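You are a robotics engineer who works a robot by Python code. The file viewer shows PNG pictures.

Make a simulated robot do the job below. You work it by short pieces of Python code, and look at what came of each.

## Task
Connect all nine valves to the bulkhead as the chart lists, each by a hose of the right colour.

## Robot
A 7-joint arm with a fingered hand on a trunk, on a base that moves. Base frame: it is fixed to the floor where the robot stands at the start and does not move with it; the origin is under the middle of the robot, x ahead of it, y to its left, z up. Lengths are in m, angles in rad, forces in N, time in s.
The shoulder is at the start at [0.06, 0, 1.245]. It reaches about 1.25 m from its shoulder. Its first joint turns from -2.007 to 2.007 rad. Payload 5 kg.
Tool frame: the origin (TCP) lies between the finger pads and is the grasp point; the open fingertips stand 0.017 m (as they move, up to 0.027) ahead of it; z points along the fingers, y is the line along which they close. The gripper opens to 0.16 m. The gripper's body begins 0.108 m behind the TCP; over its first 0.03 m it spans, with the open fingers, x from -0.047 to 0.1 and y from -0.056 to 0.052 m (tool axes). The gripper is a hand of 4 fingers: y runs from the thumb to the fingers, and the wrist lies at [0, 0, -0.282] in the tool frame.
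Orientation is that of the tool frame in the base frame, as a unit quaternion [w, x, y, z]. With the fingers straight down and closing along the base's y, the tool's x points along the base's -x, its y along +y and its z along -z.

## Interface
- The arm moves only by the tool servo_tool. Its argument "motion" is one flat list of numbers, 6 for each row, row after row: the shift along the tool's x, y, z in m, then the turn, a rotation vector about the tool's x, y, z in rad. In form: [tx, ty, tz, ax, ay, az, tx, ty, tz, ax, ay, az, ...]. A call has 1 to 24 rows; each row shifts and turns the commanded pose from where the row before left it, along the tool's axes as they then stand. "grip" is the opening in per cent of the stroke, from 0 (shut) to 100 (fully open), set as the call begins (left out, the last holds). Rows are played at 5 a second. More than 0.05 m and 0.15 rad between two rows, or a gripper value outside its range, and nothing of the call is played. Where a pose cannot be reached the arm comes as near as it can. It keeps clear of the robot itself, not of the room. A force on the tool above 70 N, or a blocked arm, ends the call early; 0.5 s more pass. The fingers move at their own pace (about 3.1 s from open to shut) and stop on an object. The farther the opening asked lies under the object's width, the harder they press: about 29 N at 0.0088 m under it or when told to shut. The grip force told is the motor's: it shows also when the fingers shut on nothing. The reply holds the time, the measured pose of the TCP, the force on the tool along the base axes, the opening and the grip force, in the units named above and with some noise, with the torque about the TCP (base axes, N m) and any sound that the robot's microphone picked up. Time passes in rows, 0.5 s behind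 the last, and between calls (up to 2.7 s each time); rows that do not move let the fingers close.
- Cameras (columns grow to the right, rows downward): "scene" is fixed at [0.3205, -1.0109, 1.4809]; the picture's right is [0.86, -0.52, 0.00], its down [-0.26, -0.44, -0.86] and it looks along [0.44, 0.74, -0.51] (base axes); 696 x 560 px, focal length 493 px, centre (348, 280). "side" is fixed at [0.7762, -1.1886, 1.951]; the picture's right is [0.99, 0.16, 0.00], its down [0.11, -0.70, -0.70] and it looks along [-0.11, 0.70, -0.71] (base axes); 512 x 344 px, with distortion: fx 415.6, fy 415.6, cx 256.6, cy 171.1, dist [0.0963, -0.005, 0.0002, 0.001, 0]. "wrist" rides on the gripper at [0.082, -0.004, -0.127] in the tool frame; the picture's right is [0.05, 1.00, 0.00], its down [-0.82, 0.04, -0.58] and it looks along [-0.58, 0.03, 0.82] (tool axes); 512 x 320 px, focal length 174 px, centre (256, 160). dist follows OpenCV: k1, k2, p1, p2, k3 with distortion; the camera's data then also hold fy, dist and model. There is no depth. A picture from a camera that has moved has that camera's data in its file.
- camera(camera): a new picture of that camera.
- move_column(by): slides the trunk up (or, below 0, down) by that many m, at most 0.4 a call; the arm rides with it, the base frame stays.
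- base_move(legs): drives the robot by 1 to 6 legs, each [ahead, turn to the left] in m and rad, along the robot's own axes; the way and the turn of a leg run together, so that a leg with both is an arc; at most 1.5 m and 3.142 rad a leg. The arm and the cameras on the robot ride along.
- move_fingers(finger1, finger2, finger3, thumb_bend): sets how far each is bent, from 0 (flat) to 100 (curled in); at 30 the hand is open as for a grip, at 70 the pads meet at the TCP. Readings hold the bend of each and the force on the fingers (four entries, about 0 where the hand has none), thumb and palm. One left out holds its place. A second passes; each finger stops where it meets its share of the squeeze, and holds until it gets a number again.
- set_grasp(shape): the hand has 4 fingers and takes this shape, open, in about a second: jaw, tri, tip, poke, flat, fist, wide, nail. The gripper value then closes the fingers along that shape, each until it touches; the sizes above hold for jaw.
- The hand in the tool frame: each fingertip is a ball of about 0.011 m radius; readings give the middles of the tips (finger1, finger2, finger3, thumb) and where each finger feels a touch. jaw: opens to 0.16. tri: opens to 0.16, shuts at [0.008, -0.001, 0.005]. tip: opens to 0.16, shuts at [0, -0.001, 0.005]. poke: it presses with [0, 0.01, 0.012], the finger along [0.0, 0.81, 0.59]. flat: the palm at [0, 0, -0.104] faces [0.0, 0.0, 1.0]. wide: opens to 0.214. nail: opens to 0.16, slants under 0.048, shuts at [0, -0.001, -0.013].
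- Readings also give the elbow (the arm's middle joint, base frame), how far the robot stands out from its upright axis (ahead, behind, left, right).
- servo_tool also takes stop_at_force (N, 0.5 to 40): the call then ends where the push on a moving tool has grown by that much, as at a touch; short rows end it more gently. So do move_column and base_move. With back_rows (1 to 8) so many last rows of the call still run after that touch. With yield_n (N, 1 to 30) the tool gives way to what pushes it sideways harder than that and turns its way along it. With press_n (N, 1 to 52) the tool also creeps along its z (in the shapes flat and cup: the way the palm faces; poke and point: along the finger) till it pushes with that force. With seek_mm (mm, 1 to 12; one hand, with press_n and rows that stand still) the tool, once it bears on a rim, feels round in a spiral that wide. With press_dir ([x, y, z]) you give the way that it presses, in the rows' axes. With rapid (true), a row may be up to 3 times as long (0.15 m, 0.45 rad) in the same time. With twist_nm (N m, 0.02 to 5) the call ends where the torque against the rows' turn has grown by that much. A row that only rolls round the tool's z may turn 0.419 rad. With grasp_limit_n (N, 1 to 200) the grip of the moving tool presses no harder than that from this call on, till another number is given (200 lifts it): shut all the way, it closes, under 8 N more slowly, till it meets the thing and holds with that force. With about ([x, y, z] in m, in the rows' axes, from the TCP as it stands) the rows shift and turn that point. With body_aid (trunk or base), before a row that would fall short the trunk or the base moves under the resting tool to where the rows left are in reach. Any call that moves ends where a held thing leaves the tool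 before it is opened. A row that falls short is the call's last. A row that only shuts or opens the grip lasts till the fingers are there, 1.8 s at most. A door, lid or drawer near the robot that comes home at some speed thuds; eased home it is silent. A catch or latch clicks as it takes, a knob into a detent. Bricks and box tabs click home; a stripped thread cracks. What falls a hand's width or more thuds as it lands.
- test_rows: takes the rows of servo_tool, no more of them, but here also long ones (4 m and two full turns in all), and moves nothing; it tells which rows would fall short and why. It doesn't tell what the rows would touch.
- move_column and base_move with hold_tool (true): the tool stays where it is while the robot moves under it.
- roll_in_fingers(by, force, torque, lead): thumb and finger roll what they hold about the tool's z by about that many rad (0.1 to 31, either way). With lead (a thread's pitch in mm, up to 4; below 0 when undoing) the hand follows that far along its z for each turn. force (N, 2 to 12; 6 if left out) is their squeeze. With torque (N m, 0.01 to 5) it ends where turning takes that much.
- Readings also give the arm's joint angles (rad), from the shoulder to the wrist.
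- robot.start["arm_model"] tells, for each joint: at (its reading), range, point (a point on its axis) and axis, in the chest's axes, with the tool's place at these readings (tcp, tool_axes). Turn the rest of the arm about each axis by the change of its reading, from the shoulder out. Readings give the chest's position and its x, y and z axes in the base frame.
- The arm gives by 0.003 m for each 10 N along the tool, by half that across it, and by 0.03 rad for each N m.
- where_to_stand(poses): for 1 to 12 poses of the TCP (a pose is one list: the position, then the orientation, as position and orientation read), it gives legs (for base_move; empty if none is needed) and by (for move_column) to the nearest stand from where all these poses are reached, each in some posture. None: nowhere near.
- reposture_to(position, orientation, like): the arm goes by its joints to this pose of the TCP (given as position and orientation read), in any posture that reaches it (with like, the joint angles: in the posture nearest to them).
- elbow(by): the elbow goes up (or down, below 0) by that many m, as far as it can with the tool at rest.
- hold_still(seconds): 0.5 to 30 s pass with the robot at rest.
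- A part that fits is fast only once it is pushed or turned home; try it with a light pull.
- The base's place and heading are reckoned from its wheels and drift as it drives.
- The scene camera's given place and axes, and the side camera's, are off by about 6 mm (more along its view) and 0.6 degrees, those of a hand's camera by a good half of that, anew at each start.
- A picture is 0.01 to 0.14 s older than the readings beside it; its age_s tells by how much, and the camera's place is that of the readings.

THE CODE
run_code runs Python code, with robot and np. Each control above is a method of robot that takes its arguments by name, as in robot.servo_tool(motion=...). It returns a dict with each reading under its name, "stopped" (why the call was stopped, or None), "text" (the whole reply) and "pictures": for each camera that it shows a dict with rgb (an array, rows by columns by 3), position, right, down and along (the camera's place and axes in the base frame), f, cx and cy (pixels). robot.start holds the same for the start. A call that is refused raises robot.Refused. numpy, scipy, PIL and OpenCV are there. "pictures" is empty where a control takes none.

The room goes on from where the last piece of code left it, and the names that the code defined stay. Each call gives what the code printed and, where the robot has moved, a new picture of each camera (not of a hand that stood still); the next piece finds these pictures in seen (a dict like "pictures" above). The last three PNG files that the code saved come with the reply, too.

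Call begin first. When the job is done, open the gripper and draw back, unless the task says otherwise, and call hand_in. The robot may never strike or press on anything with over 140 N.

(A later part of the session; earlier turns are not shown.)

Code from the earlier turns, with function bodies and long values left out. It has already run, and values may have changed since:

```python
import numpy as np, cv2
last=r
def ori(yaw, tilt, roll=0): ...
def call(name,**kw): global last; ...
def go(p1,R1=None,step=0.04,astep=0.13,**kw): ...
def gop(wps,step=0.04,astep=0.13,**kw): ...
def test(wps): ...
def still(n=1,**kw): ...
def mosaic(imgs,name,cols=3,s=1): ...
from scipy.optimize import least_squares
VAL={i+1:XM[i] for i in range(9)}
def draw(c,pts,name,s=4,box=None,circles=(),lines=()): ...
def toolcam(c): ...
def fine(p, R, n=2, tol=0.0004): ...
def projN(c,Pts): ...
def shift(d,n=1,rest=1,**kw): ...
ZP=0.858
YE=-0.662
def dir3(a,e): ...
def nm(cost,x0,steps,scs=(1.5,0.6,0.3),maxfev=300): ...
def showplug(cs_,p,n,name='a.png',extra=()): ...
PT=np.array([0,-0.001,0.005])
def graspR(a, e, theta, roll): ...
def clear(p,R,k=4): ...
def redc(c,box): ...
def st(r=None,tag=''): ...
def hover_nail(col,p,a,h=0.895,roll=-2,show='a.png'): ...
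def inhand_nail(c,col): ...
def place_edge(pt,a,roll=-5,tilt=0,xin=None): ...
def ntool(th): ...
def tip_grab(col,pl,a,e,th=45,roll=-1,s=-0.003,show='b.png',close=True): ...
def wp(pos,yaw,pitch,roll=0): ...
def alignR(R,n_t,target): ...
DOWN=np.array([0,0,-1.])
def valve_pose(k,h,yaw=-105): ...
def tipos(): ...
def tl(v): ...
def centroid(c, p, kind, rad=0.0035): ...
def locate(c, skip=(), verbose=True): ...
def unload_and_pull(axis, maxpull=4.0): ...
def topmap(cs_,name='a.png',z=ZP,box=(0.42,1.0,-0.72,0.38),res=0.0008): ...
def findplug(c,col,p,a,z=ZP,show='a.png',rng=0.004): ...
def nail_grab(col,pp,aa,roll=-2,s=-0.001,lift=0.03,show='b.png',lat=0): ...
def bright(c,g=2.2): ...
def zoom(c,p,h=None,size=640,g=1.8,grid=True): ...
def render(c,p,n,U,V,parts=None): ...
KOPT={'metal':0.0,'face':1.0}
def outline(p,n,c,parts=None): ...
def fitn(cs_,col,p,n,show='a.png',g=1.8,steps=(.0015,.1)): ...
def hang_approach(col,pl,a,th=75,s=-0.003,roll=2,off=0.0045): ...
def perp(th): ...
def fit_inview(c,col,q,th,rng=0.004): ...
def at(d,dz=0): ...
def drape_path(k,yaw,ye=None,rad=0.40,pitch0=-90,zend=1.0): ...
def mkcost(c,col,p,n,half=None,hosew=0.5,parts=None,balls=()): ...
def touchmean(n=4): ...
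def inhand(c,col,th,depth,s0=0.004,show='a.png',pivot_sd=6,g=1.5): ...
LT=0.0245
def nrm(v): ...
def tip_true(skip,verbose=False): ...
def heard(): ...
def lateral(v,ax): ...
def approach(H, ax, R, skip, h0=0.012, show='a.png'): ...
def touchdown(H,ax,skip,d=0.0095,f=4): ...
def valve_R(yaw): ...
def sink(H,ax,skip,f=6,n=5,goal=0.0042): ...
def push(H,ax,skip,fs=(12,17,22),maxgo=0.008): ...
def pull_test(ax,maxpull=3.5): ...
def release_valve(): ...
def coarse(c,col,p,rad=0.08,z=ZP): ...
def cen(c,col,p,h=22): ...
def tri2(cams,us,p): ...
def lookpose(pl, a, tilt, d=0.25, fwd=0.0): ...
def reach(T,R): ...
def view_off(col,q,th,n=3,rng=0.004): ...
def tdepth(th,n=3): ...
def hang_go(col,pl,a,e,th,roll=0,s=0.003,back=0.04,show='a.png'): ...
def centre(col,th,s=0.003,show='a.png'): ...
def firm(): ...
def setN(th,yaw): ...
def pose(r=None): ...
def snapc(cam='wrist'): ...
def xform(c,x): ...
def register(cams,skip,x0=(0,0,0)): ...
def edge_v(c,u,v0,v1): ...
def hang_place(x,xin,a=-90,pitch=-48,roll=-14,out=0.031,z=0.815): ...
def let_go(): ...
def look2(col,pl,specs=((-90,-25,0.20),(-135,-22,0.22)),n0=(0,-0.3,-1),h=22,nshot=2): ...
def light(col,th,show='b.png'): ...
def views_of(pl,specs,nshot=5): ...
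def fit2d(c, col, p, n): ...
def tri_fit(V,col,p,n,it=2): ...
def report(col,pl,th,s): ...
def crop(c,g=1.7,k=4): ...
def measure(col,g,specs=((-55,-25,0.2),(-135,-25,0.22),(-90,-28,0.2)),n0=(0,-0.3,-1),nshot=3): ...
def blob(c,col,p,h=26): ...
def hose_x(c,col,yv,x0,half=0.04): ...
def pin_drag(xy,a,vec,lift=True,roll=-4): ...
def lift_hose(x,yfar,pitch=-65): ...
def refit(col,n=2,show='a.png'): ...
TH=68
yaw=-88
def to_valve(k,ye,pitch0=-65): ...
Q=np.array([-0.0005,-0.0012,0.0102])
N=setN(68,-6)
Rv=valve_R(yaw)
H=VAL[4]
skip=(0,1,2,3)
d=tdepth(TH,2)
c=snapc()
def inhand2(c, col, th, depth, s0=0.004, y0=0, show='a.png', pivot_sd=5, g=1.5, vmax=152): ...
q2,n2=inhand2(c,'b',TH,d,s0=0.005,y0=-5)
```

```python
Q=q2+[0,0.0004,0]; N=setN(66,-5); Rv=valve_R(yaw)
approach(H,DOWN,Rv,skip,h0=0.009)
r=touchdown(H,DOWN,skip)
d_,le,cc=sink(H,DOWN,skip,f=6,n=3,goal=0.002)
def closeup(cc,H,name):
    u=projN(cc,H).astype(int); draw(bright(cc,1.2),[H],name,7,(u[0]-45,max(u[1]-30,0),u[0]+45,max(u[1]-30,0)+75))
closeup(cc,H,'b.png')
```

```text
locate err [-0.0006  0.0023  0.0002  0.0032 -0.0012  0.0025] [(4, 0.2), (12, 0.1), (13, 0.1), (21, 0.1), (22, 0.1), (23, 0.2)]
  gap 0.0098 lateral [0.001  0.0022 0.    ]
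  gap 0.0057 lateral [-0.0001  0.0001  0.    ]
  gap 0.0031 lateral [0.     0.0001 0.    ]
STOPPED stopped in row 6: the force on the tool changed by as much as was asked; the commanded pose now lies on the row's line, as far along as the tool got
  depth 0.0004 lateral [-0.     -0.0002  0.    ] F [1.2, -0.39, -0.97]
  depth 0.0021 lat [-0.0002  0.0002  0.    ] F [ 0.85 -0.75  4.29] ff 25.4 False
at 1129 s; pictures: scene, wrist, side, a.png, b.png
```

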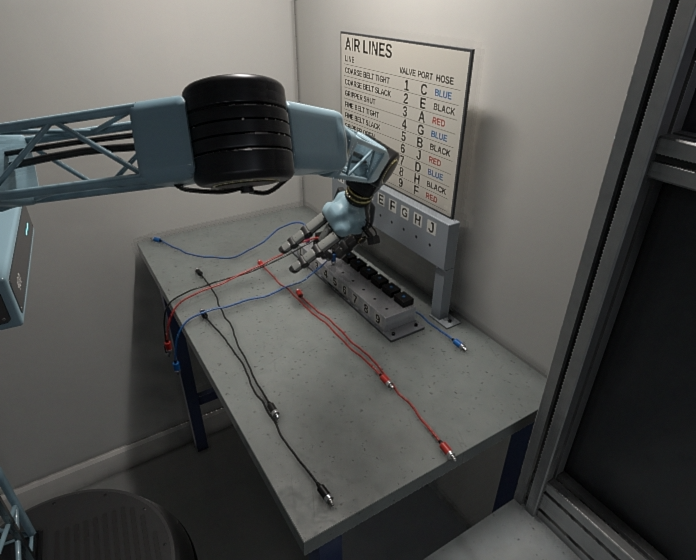

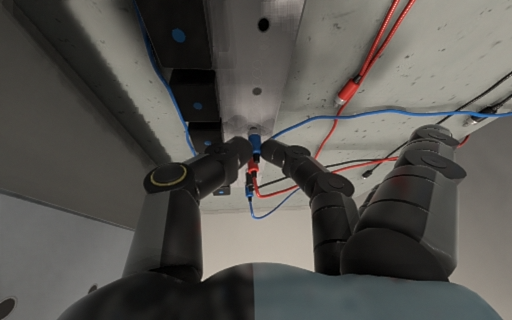

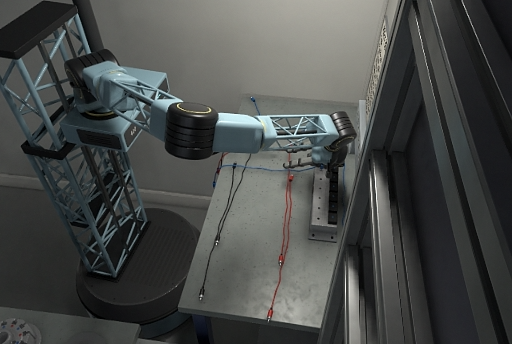

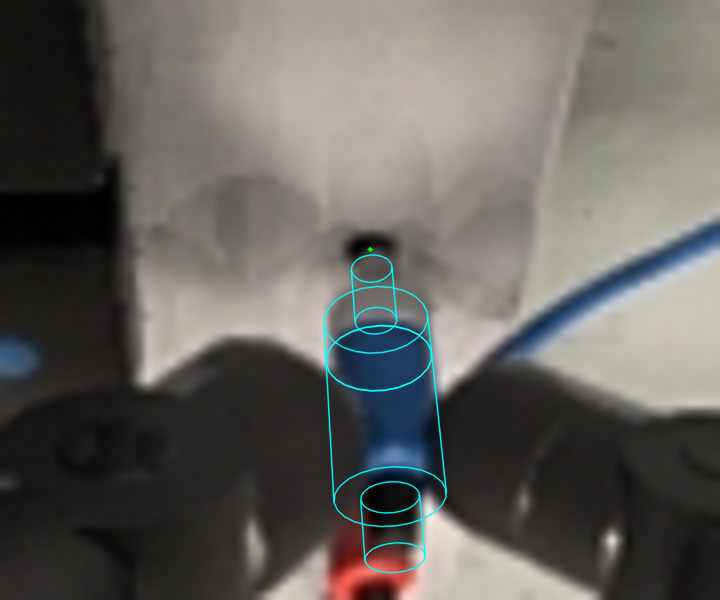

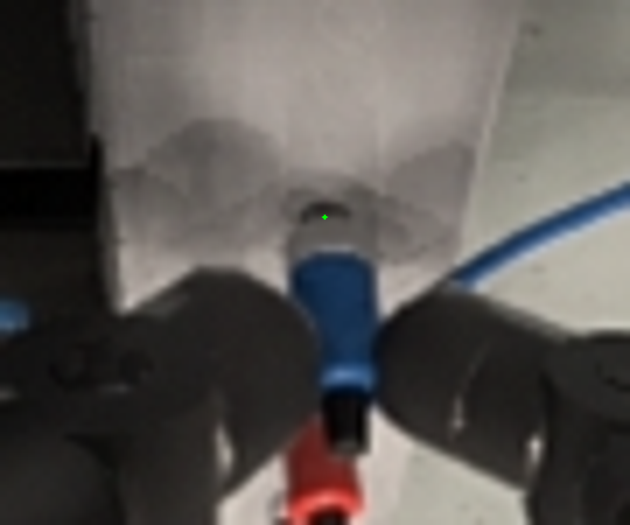

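```python
ok=push(H,DOWN,skip); print(ok)
tp,cc=tip_true(skip); print((tp-H)@DOWN,lateral(tp-H,DOWN)); closeup(cc,H,'b.png')
if ok: held=pull_test(DOWN)
```

```text
push 12 gone 0.0014 [0.0, -0.2, 10.9] ff 26.9 28.3  
  push 17 gone 0.0066 [2.2, 1.1, 16.0] ff 26.7 30.1 SNAP 
True
0.008393184685763333 [0.0002 0.0004 0.    ]
  pull (push N, back m): [(6.7, 0.0005), (1.3, 0.0006), (-1.8, 0.0009), (-4.9, 0.002)] HELD
at 1136 s; pictures: scene, wrist, side, b.png
```

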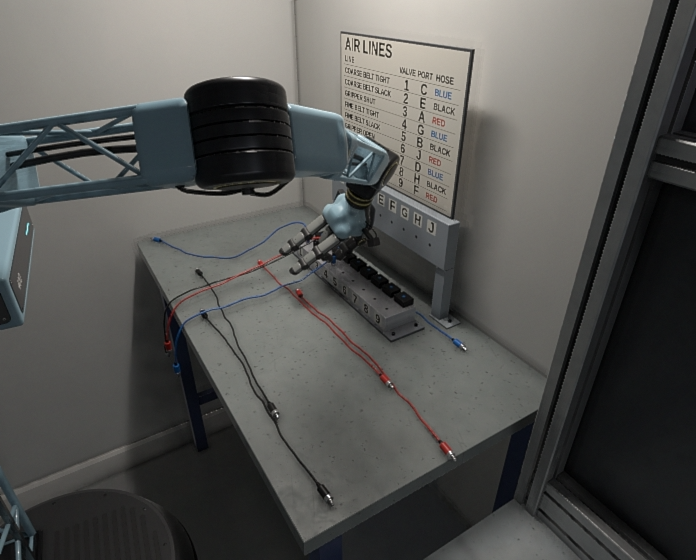

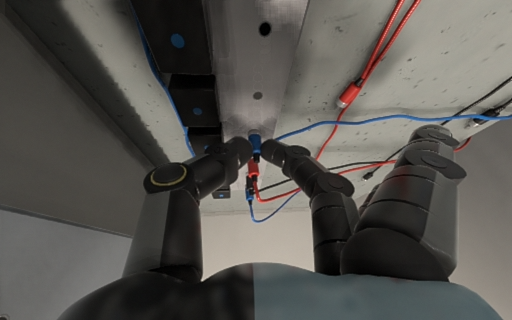

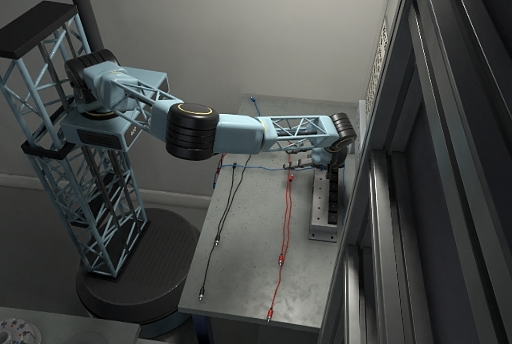

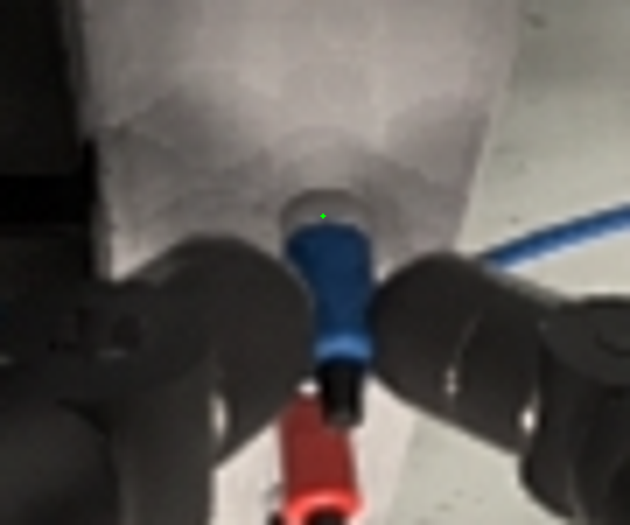

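```python
release_valve()
go((0.58,-0.52,1.05),ori(-90,5)); call('set_grasp',shape='nail'); still(6,grip=15); st()
c=snapc(); cs=snapc('scene'); cd=snapc('side'); topmap([cs,cd,c],'b.png',res=0.0015)
KOPT.update(metal=0,face=1,hose=0.5)
pp,aa=hover_nail('k',np.array([0.529,-0.612,ZP]),-88)
```

```text
open [0.0, 0.0, 0.0, 0.0, 2.2, 0.0] [0.31, -0.22, 0.51]
 p [0.7828, -0.1874, 1.0557] F [-0.6, -0.3, -0.7] w 0.1371 bend [0.0, 63.0, 0.0, 66.0] ff [0.0, 0.1, 0.0, 0.0, 0.0] elb [0.4215, -0.5252, 1.4203] J [ 0.88  1.21  1.32  1.67  2.35 -1.17  0.45] 
 p [0.5829, -0.5169, 1.0515] F [-0.04, 0.04, -0.05] w 0.0238 bend [2.0, 69.0, 2.0, 54.0] ff [0.0, 0.0, 0.1, 0.1, 0.0] elb [0.1784, -0.5677, 1.5457] J [ 1.43  0.92  1.25  2.05  1.99 -1.07  0.32] 
plug [ 0.5313 -0.6154  0.858 ] -85.24631902691297 -33.179500579833984
at 1153 s; pictures: scene, wrist, side, b.png, a.png
```

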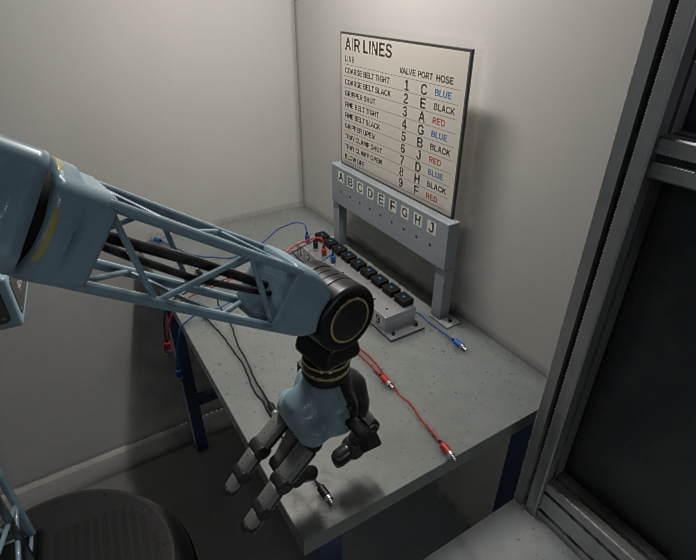

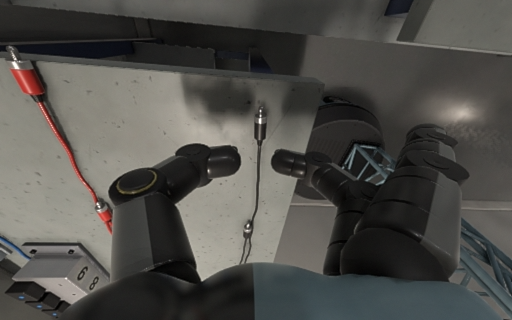

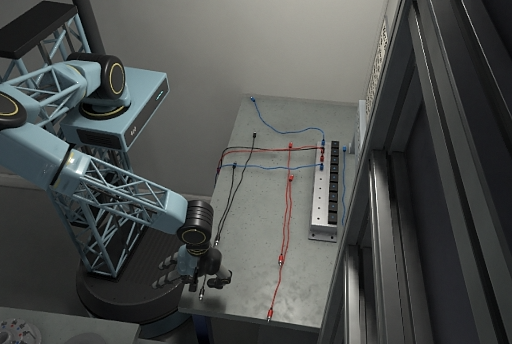

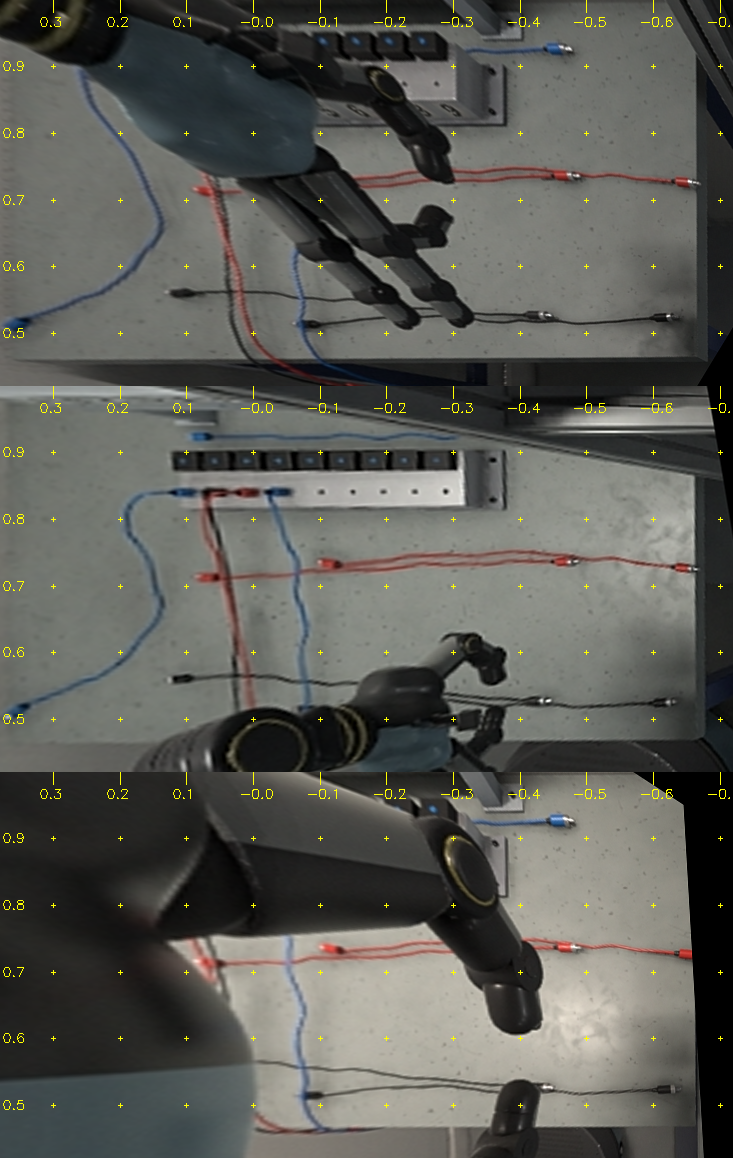

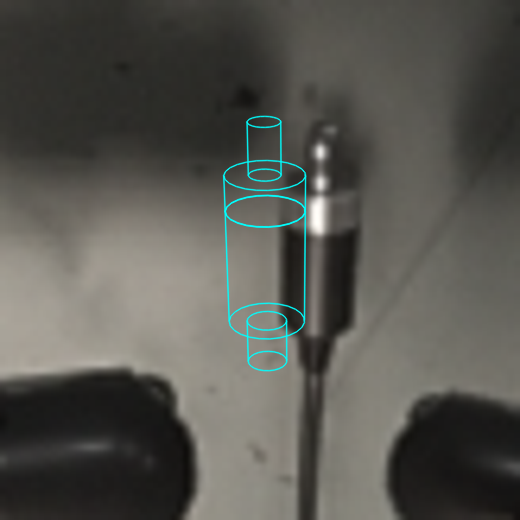

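```python
pp,aa=hover_nail('k',np.array([0.523,-0.6145,ZP]),-89)
if abs(pp[0]-0.523)<0.003:
    c=nail_grab('k',pp,aa); KOPT.update(metal=0,face=1,hose=0.5); xin=inhand_nail(c,'k'); print(xin)
```

```text
plug [ 0.5228 -0.6147  0.858 ] -86.01226543059225 -116.5422134399414
refit [ 0.0002 -0.0009  0.    ] down at [-0.0011 -0.0021 -0.0008] [-0.2, 0.3, 2.9]
up p [0.5239, -0.6126, 0.8776] F [0.07, -0.2, 0.01] w 0.0061 bend [16.0, 74.0, 17.0, 58.0] ff [0.0, 3.6, 0.0, 0.0, 3.6] elb [0.156, -0.6332, 1.4283] J [ 1.48  1.17  1.    1.93  1.82 -0.96  0.09] 
[-0.0011 -0.0023  1.9043]
at 1164 s; pictures: scene, wrist, side, a.png, b.png
```

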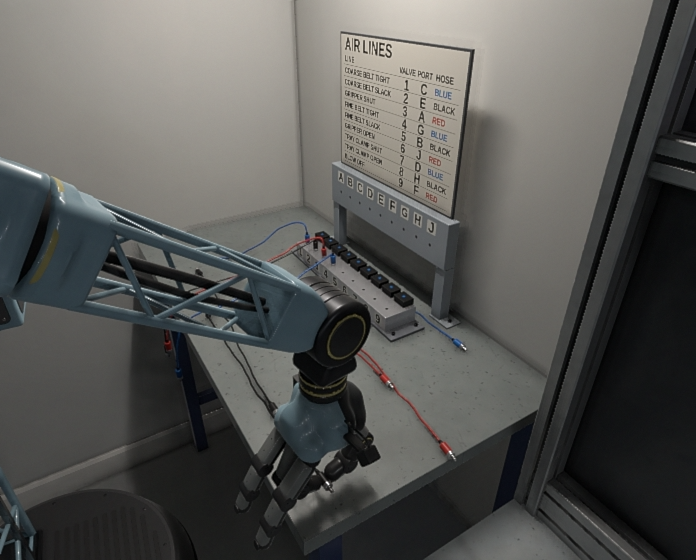

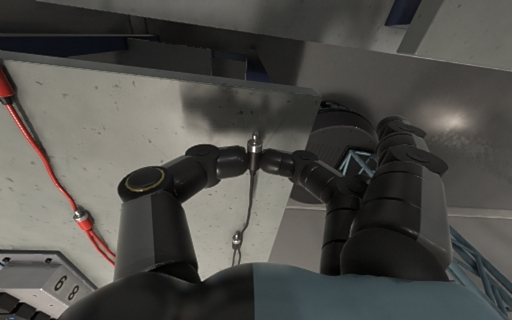

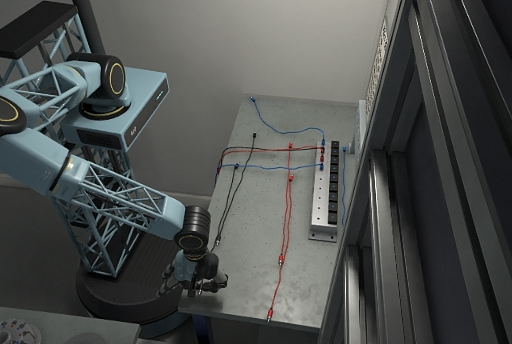

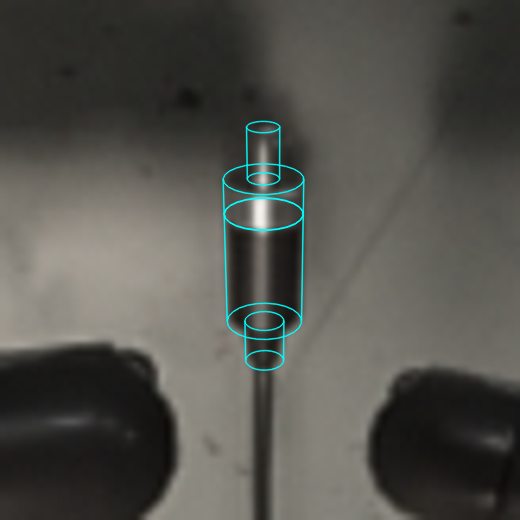

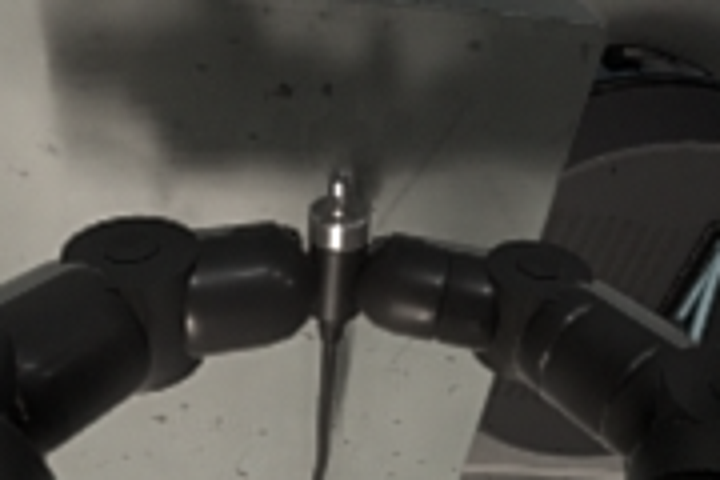

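```python
c1=place_edge((0.532,YE-0.0235,0.852),-90,roll=-3,tilt=-8,xin=xin)
p0,R0=pose(); go(p0+[0,-0.012,0.03],R0,step=0.012); call('set_grasp',shape='tip'); still(4,grip=17)
g=np.array([0.532,-0.676,0.842])
V=views_of(g,((-60,-20,0.2),(-130,-20,0.2),(-90,-22,0.19)),nshot=1)
mosaic([zoom(k,g,h=36,size=500,g=2.2,grid=False) for k in [c1]+[v[0] for v in V]],'a.png',cols=4,s=0.8)
```

```text
place err [-0.0006  0.0002 -0.0004]
 p [0.533, -0.6821, 0.8436] F [-0.1, 0.2, 0.68] w 0.0035 bend [26.0, 74.0, 26.0, 59.0] ff [0.0, 7.6, 0.0, 0.0, 7.1] elb [0.1577, -0.6555, 1.3547] J [ 1.48  1.31  1.01  1.65  1.98 -1.08 -0.14] 
open p [0.5331, -0.6822, 0.8433] F [-0.16, 0.01, 0.2] w 0.0234 bend [2.0, 69.0, 2.0, 55.0] ff [0.0, 0.0, 0.0, 0.0, 0.1] elb [0.1577, -0.6555, 1.3547] J [ 1.48  1.31  1.01  1.65  1.98 -1.08 -0.14] 
view -60 -20 d 0.20 err [-0.0007 -0.0011  0.0014]
view -130 -20 d 0.20 err [ 0.0011  0.0011 -0.0007]
view -90 -22 d 0.19 err [-0.0011 -0.0009 -0.0005]
at 1184 s; pictures: scene, wrist, side, a.png
```

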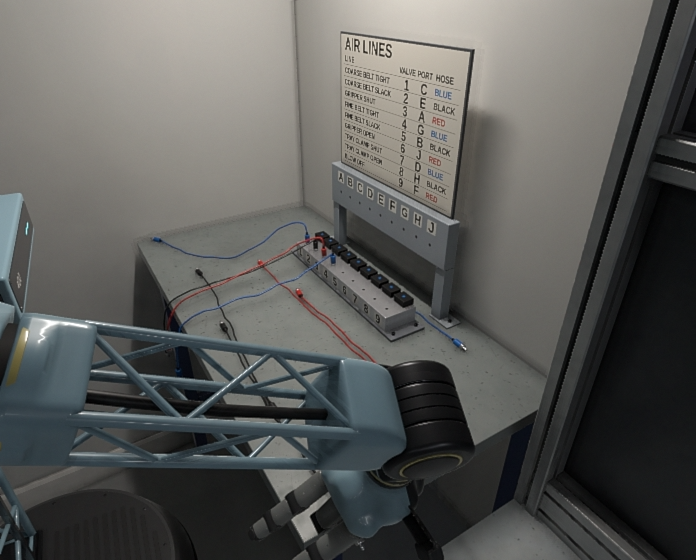

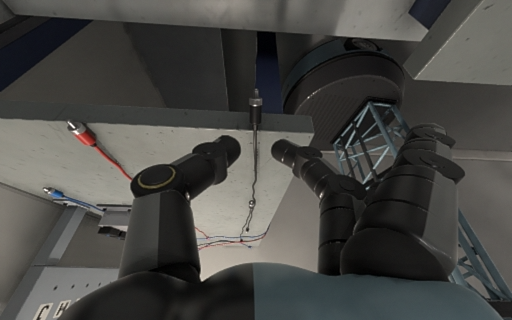

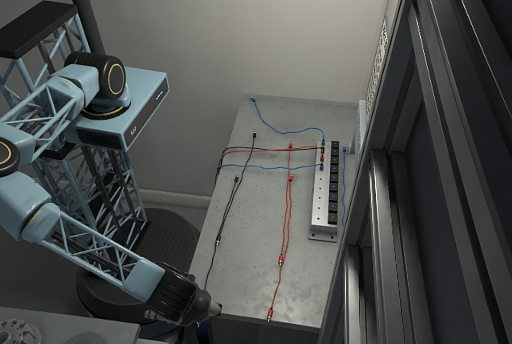

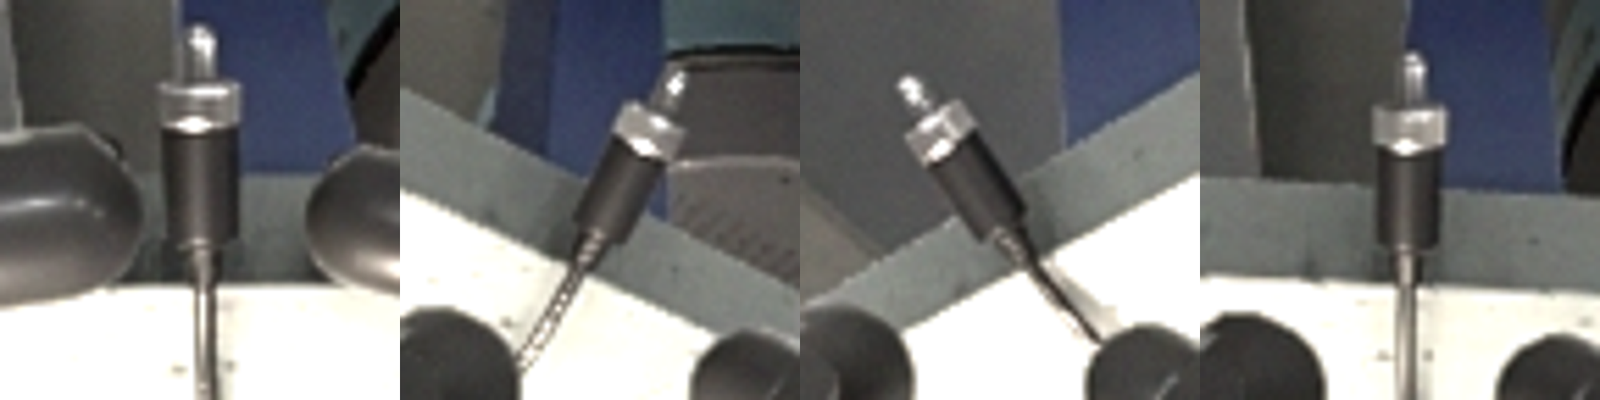

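```python
def mtri(cams,g,h,scale,pts):
    us=[projN(k,np.array(g)).astype(int)-h+np.array(p)/scale-0.5 for k,p in zip(cams,pts)]
    s=least_squares(lambda x:np.concatenate([projN(k,x)-u for k,u in zip(cams,us)]),g); return s.x,np.abs(s.fun).max()
cams=[v[0] for v in V]; sc=400/72
tip,e1=mtri(cams,g,36,sc,[(282,66),(103,76),(213,52)]); rear,e2=mtri(cams,g,36,sc,[(198,232),(205,225),(208,245)])
n_=nrm(tip-rear); print(tip,e1,rear,e2,np.linalg.norm(tip-rear),n_)
p_=rear+0.010*n_
KOPT.update(metal=1,face=-0.2,hose=0.0)
p2,n2,f=fitn(cams,'k',p_,n_,show='a.png',g=2.2); print(p_,p2,n2,np.degrees(np.arcsin(n_[2])),np.degrees(np.arcsin(n2[2])),f)
showplug([bright(k,2.2) for k in cams],p_,n_,'b.png')
```

```text
[ 0.5335 -0.7049  0.8324] 1.6018122493423306 [ 0.5322 -0.6738  0.8485] 1.4589717281353956 0.035027152471744455 [ 0.0355 -0.8878 -0.4588]
[ 0.5326 -0.6827  0.8439] [ 0.5327 -0.682   0.8441] [ 0.0348 -0.9212 -0.3875] -27.311210351378406 -22.801311665043997 -247.8126983642578
at 1184 s; pictures: a.png, b.png
```

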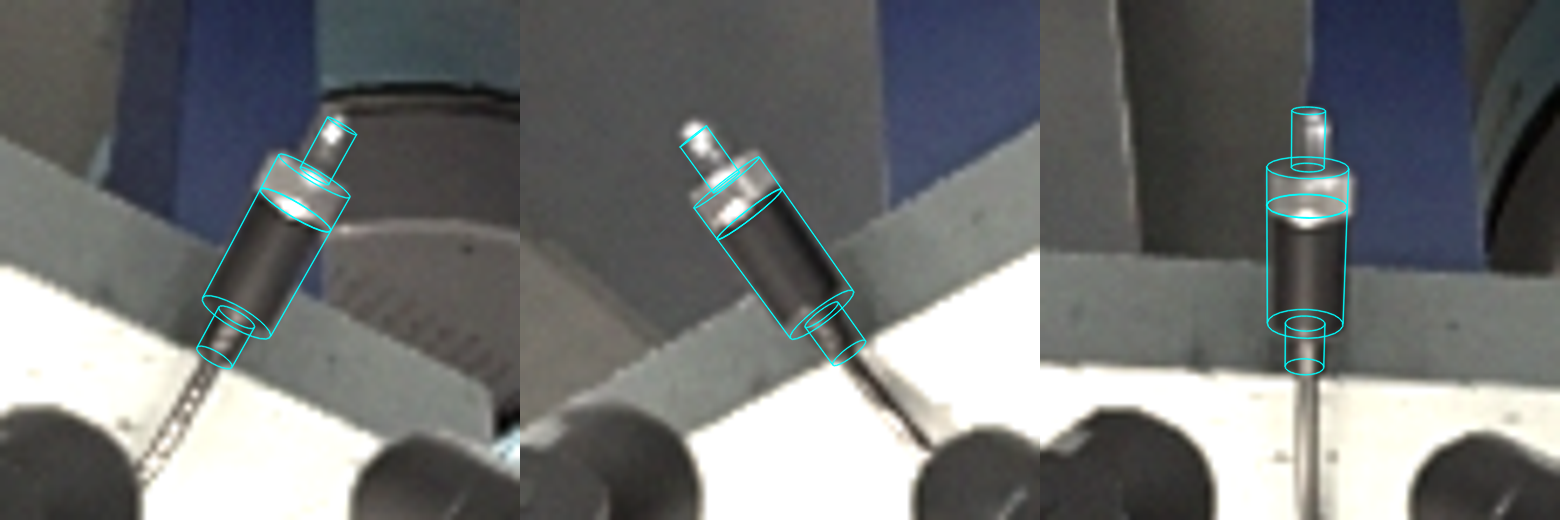

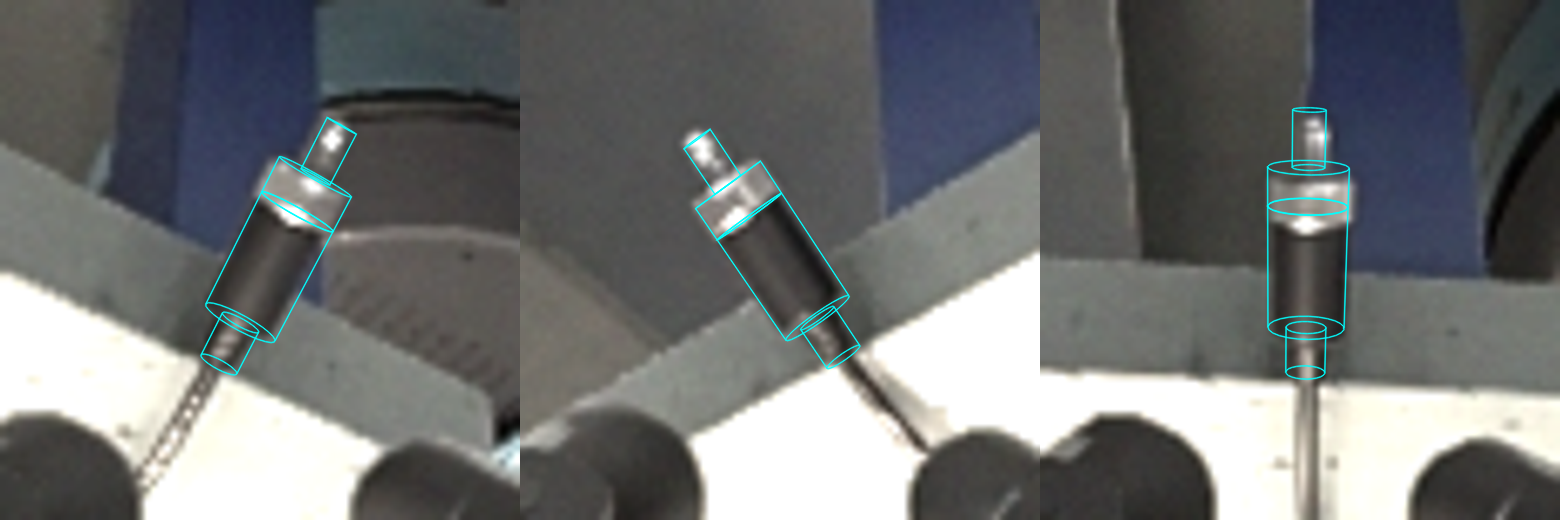

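```python
TH=48; pl=p2.copy(); s=0.002
def set_pads(col,pl,a,e,th,roll=0,s=0.002,back=0.03):
    R=graspR(a,e,th,roll); T=pl-s*dir3(a,e)-R@PT; print('clear',clear(T,R,3),'reach %.3f'%reach(T,R))
    A=T-R[:,2]*back
    go(A,R,step=0.02); fine(A,R,n=1,tol=0.001); go(T,R,step=0.006,stop_at_force=3); fine(T,R,n=2,tol=0.0007); still(1)
    for i in range(3):
        c,qq=report(col,pl,th,s); dq=qq-(PT+s*ntool(th))
        if abs(dq[1])<0.0012 and abs(dq@ntool(th))<0.0018 and abs(dq@perp(th))<0.0015 or i==2: break
        shift(c['Rt']@dq*0.8,stop_at_force=3)
    showplug([bright(toolcam(c),2.0)],qq,ntool(th),'a.png'); return c
def close_light(col,th,f=5,s0=0.003):
    still(3,grip=0,grasp_limit_n=f); call('move_fingers',finger1=0,finger3=0); st()
    d=tdepth(th); print('depth',d); c=snapc()
    if d is None: mosaic([crop(c)],'b.png',cols=1); return None,None,None
    q,n=inhand(c,col,th,d,s0=s0,show='b.png',g=2); return d,q,n
c=set_pads('k',pl,-88,-23,TH,roll=0,s=s)
d,Q,N=close_light('k',TH)
```

```text
clear [(-0.0001, 'thm', 'table'), (0.003, 'thd', 'table'), (0.0038, 'f2d', 'table')] reach 0.587
STOPPED stopped in row 5: the force on the tool changed by as much as was asked; the commanded pose now lies on the row's line, as far along as the tool got
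  predicted axial -0.0008 lat -0.0003 depth 0.0001 | seen-minus-predicted axial -0.0006 lat -0.0002 yaw -1.8 w 0.0272 [0.0, 0.1, 0.0, 0.1, 2.1, 0.0] [None, None, None, [-0.0109, -0.0313, -0.0055]]
 p [0.5349, -0.6751, 0.8504] F [0.3, -1.67, 0.61] w 0.1173 bend [15.0, 69.0, 10.0, 68.0] ff [0.1, 4.3, 0.0, 0.0, 6.1] elb [0.2281, -0.6126, 1.4496] J [ 1.31  1.11  0.79  2.    1.25 -0.92  0.65] 
depth 0.0004327414841065285
in hand s 0.0019 y -0.0021 yaw -0.9 theta 43.2 -111.5
at 1194 s; pictures: scene, wrist, side, a.png, b.png
```

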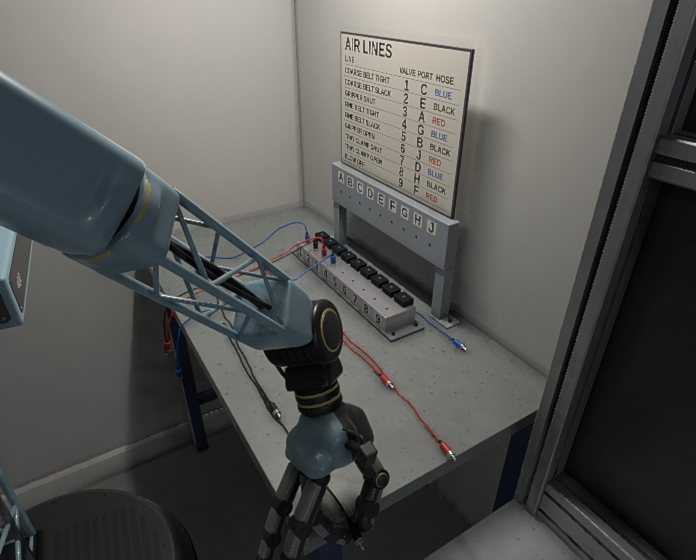

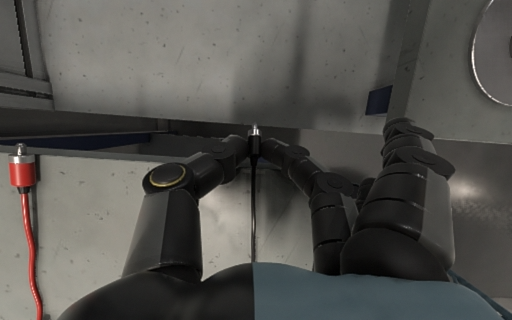

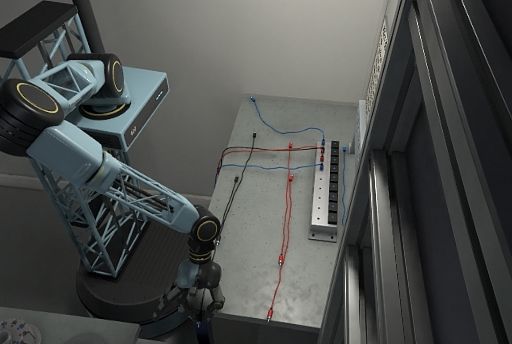

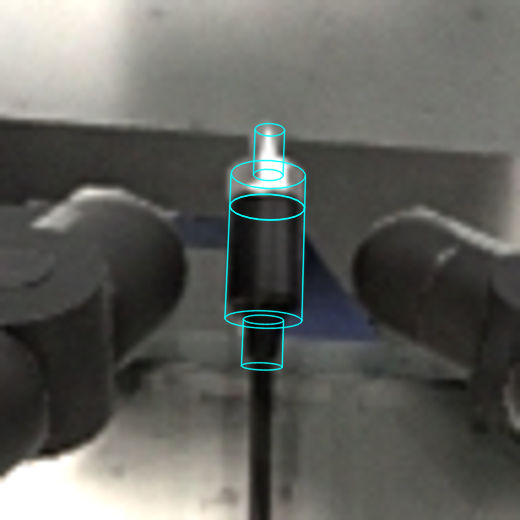

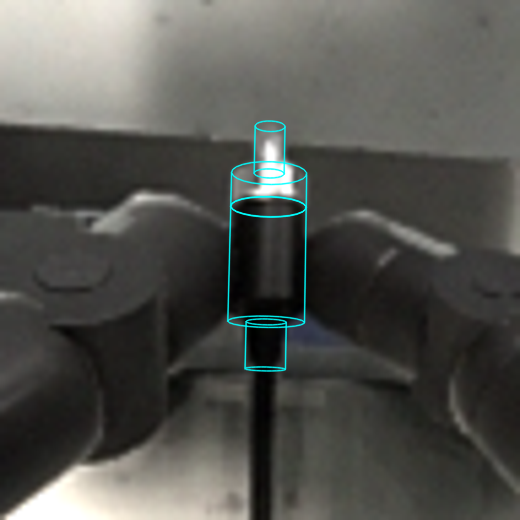

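```python
shift([0,-0.008,0.03],n=4,rest=0); shift([0,0,0.04],n=2)
still(3,grip=0,grasp_limit_n=12); firm()
lift_hose(0.54,-0.17,pitch=-48)
KOPT.update(metal=-0.35,face=0.9,hose=0)
Q,N=refit('k')
```

```text
firm p [0.5359, -0.6826, 0.9189] F [0.29, 0.24, -0.52] w 0.1334 bend [0.0, 69.0, 1.0, 68.0] ff [0.0, 12.1, 0.1, 0.0, 12.1] elb [0.2069, -0.5905, 1.5039] J [ 1.35  0.99  0.85  2.03  1.4  -0.9   0.55] 
every row is in reach
 p [0.5094, -0.2429, 1.4436] F [-0.32, 0.44, -0.07] w 0.1334 bend [0.0, 69.0, 1.0, 68.0] ff [0.0, 12.0, 0.0, 0.1, 12.0] elb [0.1107, -0.4629, 1.6515] J [ 1.62  0.69  2.19  1.93  2.59 -1.65  0.55] 
in hand s 0.0020 y -0.0019 yaw -0.2 theta 46.4 -88.9
in hand s 0.0020 y -0.0017 yaw -0.7 theta 47.5 -90.6
depth 0.0001535626238053208 [ 0.0013 -0.0018  0.0058] [ 0.6825 -0.0083  0.7309]
at 1212 s; pictures: scene, wrist, side, a.png
```

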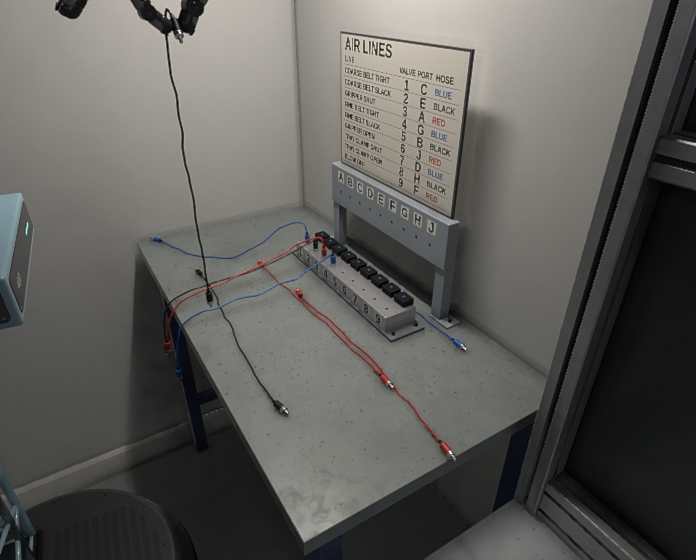

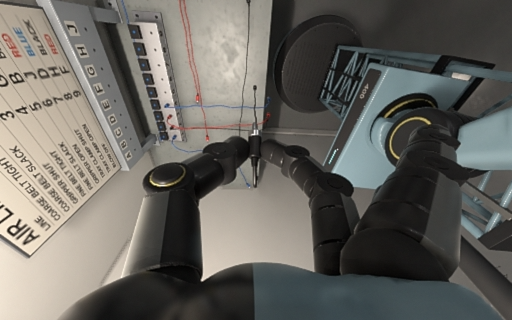

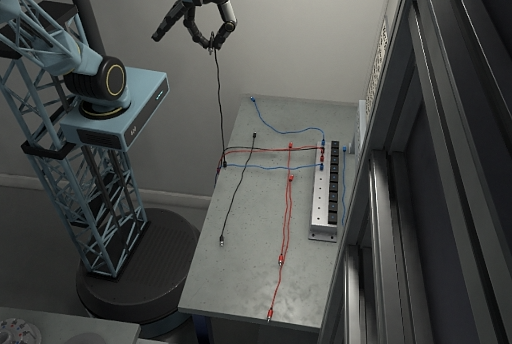

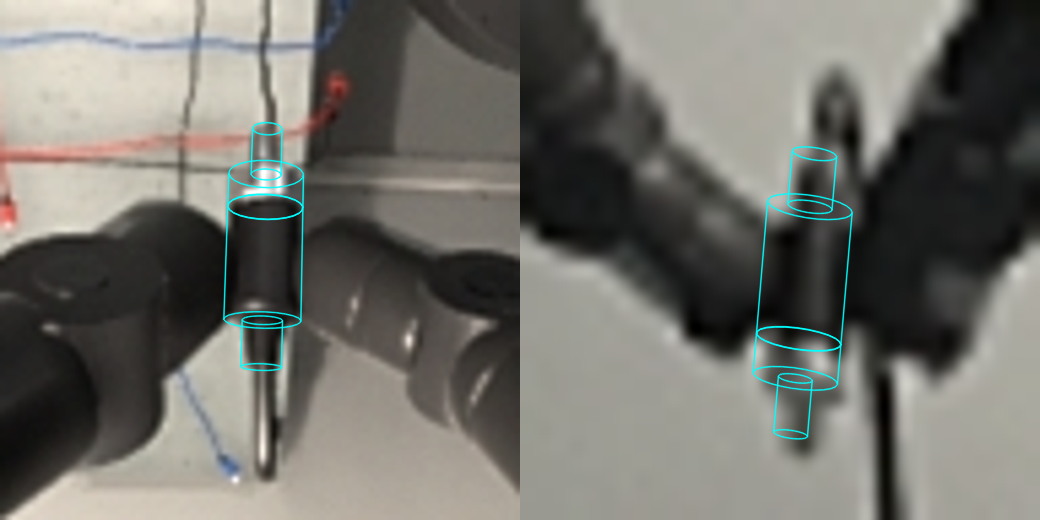

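```python
still(5,grip=0,grasp_limit_n=200); st(); call('move_fingers',finger1=0,finger3=0); still(2); st()
Q,N=refit('k',n=1)
```

```text
p [0.5094, -0.2429, 1.4436] F [0.17, -0.03, -0.26] w 0.0078 bend [22.0, 69.0, 22.0, 67.0] ff [0.0, 12.0, 0.0, 0.1, 11.9] elb [0.1107, -0.4629, 1.6515] J [ 1.62  0.69  2.19  1.93  2.59 -1.65  0.55] 
 p [0.5094, -0.2429, 1.4436] F [0.51, 0.19, -0.78] w 0.1336 bend [0.0, 69.0, 3.0, 67.0] ff [0.0, 11.9, 0.0, 0.0, 11.8] elb [0.1107, -0.4629, 1.6515] J [ 1.62  0.69  2.19  1.93  2.59 -1.65  0.55] 
in hand s 0.0021 y -0.0016 yaw -0.7 theta 43.7 -89.7
depth 0.0013040292556747565 [ 0.0006 -0.0016  0.0066] [ 0.7226 -0.0115  0.6912]
at 1216 s; pictures: scene, wrist, side, a.png
```

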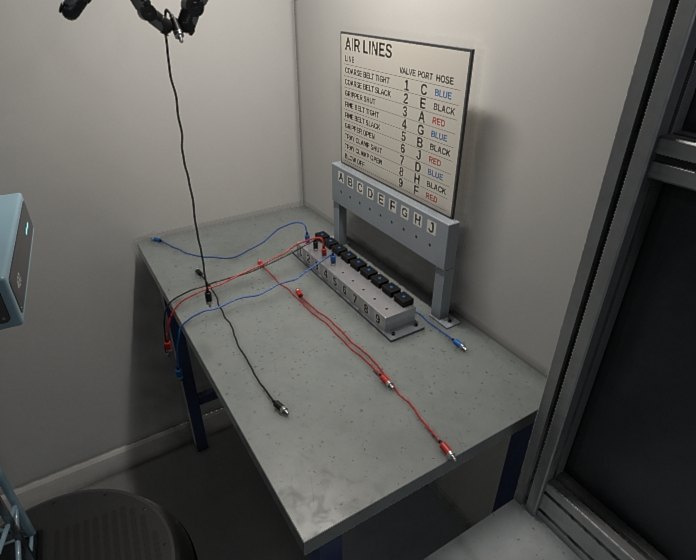

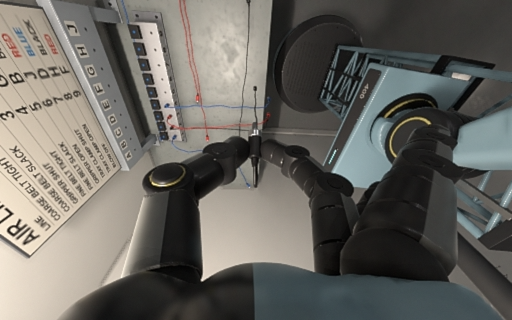

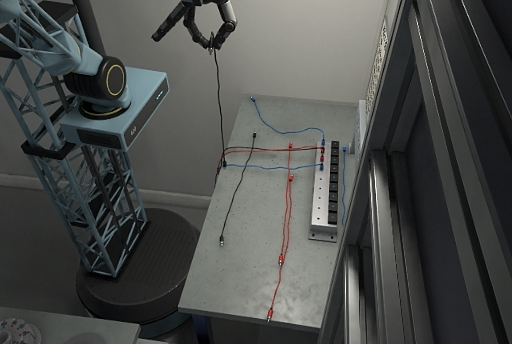

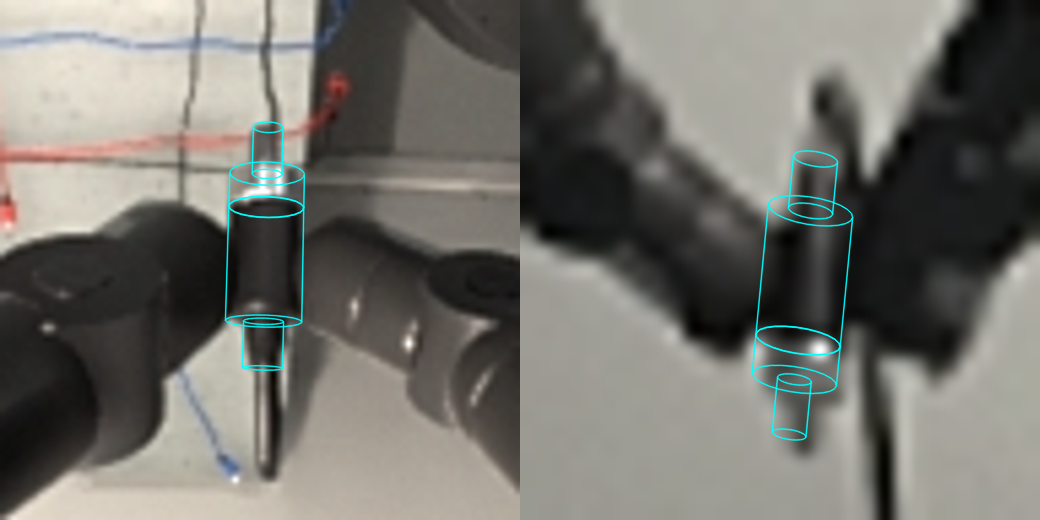

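```python
still(4,grip=0,grasp_limit_n=6); st(); still(5,grip=0,grasp_limit_n=200); st()
call('move_fingers',finger1=0,finger3=0); still(1); st()
if last['finger forces'][1]<15:
    call('move_fingers',finger2=85,thumb_bend=85); still(2); st()
Q,N=refit('k',n=1)
```

```text
p [0.5094, -0.2429, 1.4436] F [0.14, -0.15, -0.24] w 0.0084 bend [12.0, 68.0, 8.0, 67.0] ff [0.0, 3.1, 0.0, 0.0, 2.8] elb [0.1107, -0.4629, 1.6515] J [ 1.62  0.69  2.19  1.93  2.59 -1.65  0.55] 
 p [0.5094, -0.2429, 1.4436] F [-0.1, 0.25, -0.39] w 0.008 bend [25.0, 69.0, 18.0, 67.0] ff [0.0, 11.7, 0.1, 0.1, 11.7] elb [0.1107, -0.4629, 1.6515] J [ 1.62  0.69  2.19  1.93  2.59 -1.65  0.55] 
 p [0.5094, -0.2429, 1.4436] F [0.05, -0.11, 0.02] w 0.1328 bend [0.0, 69.0, 12.0, 67.0] ff [0.0, 11.8, 0.0, 0.1, 11.6] elb [0.1107, -0.4629, 1.6515] J [ 1.62  0.69  2.19  1.93  2.59 -1.65  0.55] 
 p [0.5094, -0.2429, 1.4436] F [0.18, -0.63, 0.07] w 0.1265 bend [0.0, 66.0, 3.0, 69.0] ff [0.0, 14.7, 0.0, 0.0, 14.9] elb [0.1107, -0.4629, 1.6515] J [ 1.62  0.69  2.19  1.93  2.59 -1.65  0.55] 
in hand s 0.0014 y 0.0068 yaw 0.3 theta 48.5 -65.5
depth -0.00018197552572292693 [0.001  0.0068 0.0051] [0.662  0.0052 0.7494]
at 1223 s; pictures: scene, wrist, side, a.png
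```

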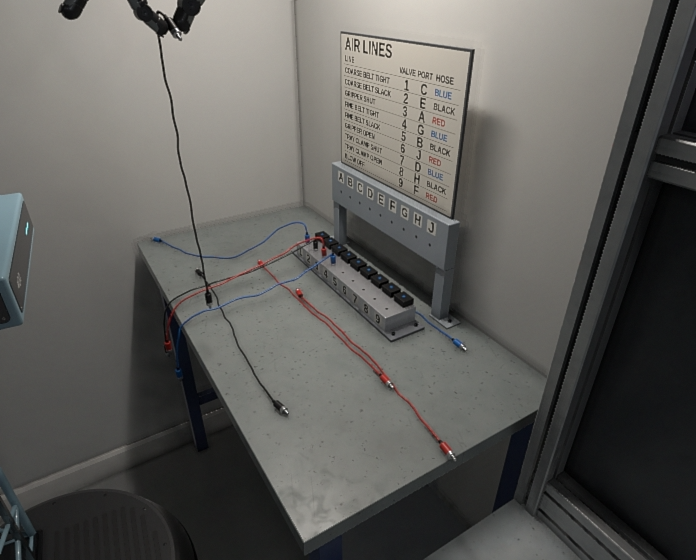

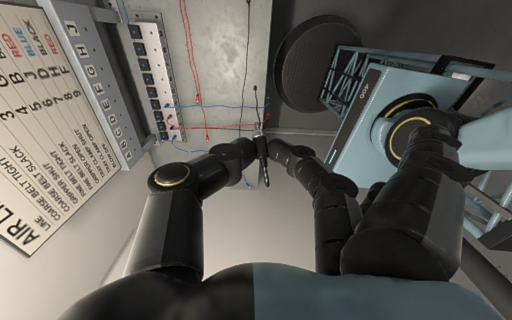

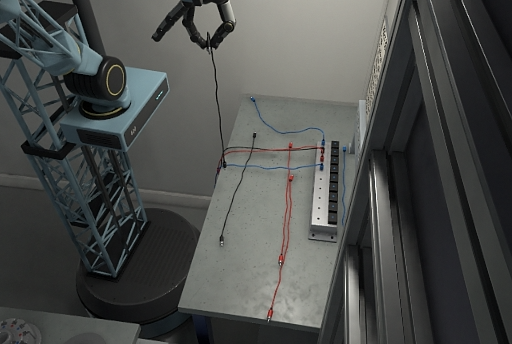

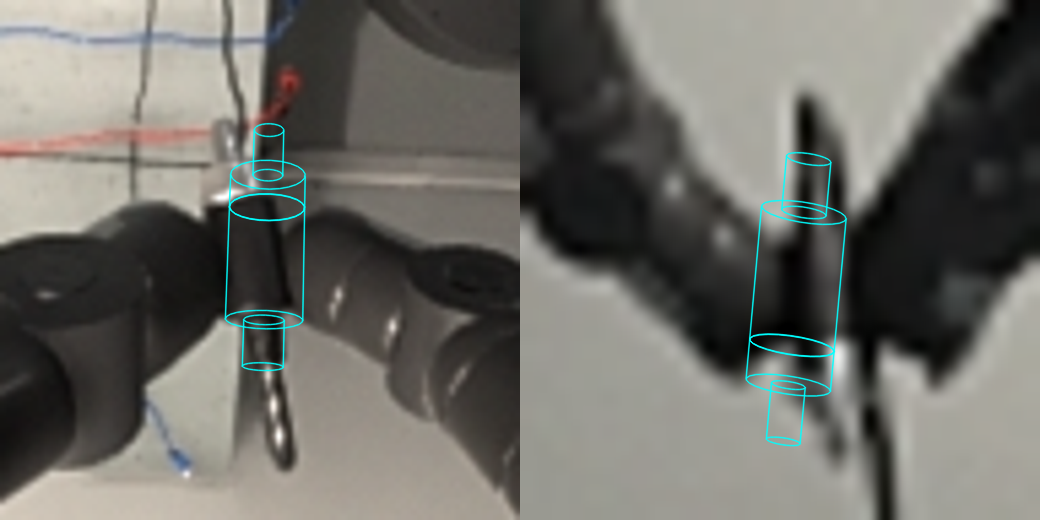

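```python
still(6,grip=0,grasp_limit_n=200); st(); print(last['fingertips'])
call('move_fingers',finger1=0,finger3=0); still(2); st(); print(last['fingertips'])
d=tdepth(TH); c=snapc(); q2,n2=inhand2(c,'k',TH,d,s0=0.002,y0=-6,g=1.6); print(d,q2,n2)
```

```text
p [0.5094, -0.2429, 1.4436] F [0.03, -0.07, -0.19] w 0.0083 bend [26.0, 67.0, 19.0, 68.0] ff [0.0, 11.3, 0.1, 0.0, 11.2] elb [0.1107, -0.4629, 1.6515] J [ 1.62  0.69  2.19  1.93  2.59 -1.65  0.55] 
[[0.0303, 0.0953, 0.0033], [-0.0007, 0.0161, 0.0064], [-0.0297, 0.1024, 0.0013], [-0.0003, -0.014, 0.0025]]
 p [0.5094, -0.2429, 1.4436] F [-0.06, 0.03, 0.05] w 0.128 bend [2.0, 67.0, 0.0, 68.0] ff [0.0, 11.6, 0.0, 0.0, 11.5] elb [0.1107, -0.4629, 1.6515] J [ 1.62  0.69  2.19  1.93  2.59 -1.65  0.55] 
[[0.0296, 0.1248, -0.0144], [-0.0007, 0.0161, 0.0064], [-0.0295, 0.1262, -0.016], [-0.0003, -0.014, 0.0025]]
in hand s 0.0012 y 0.0017 yaw -5.4 theta 39.7 -66.0
-0.00032274779627247126 [0.0011 0.0017 0.0047] [ 0.766  -0.0941  0.6359]
at 1227 s; pictures: scene, wrist, side, a.png
```

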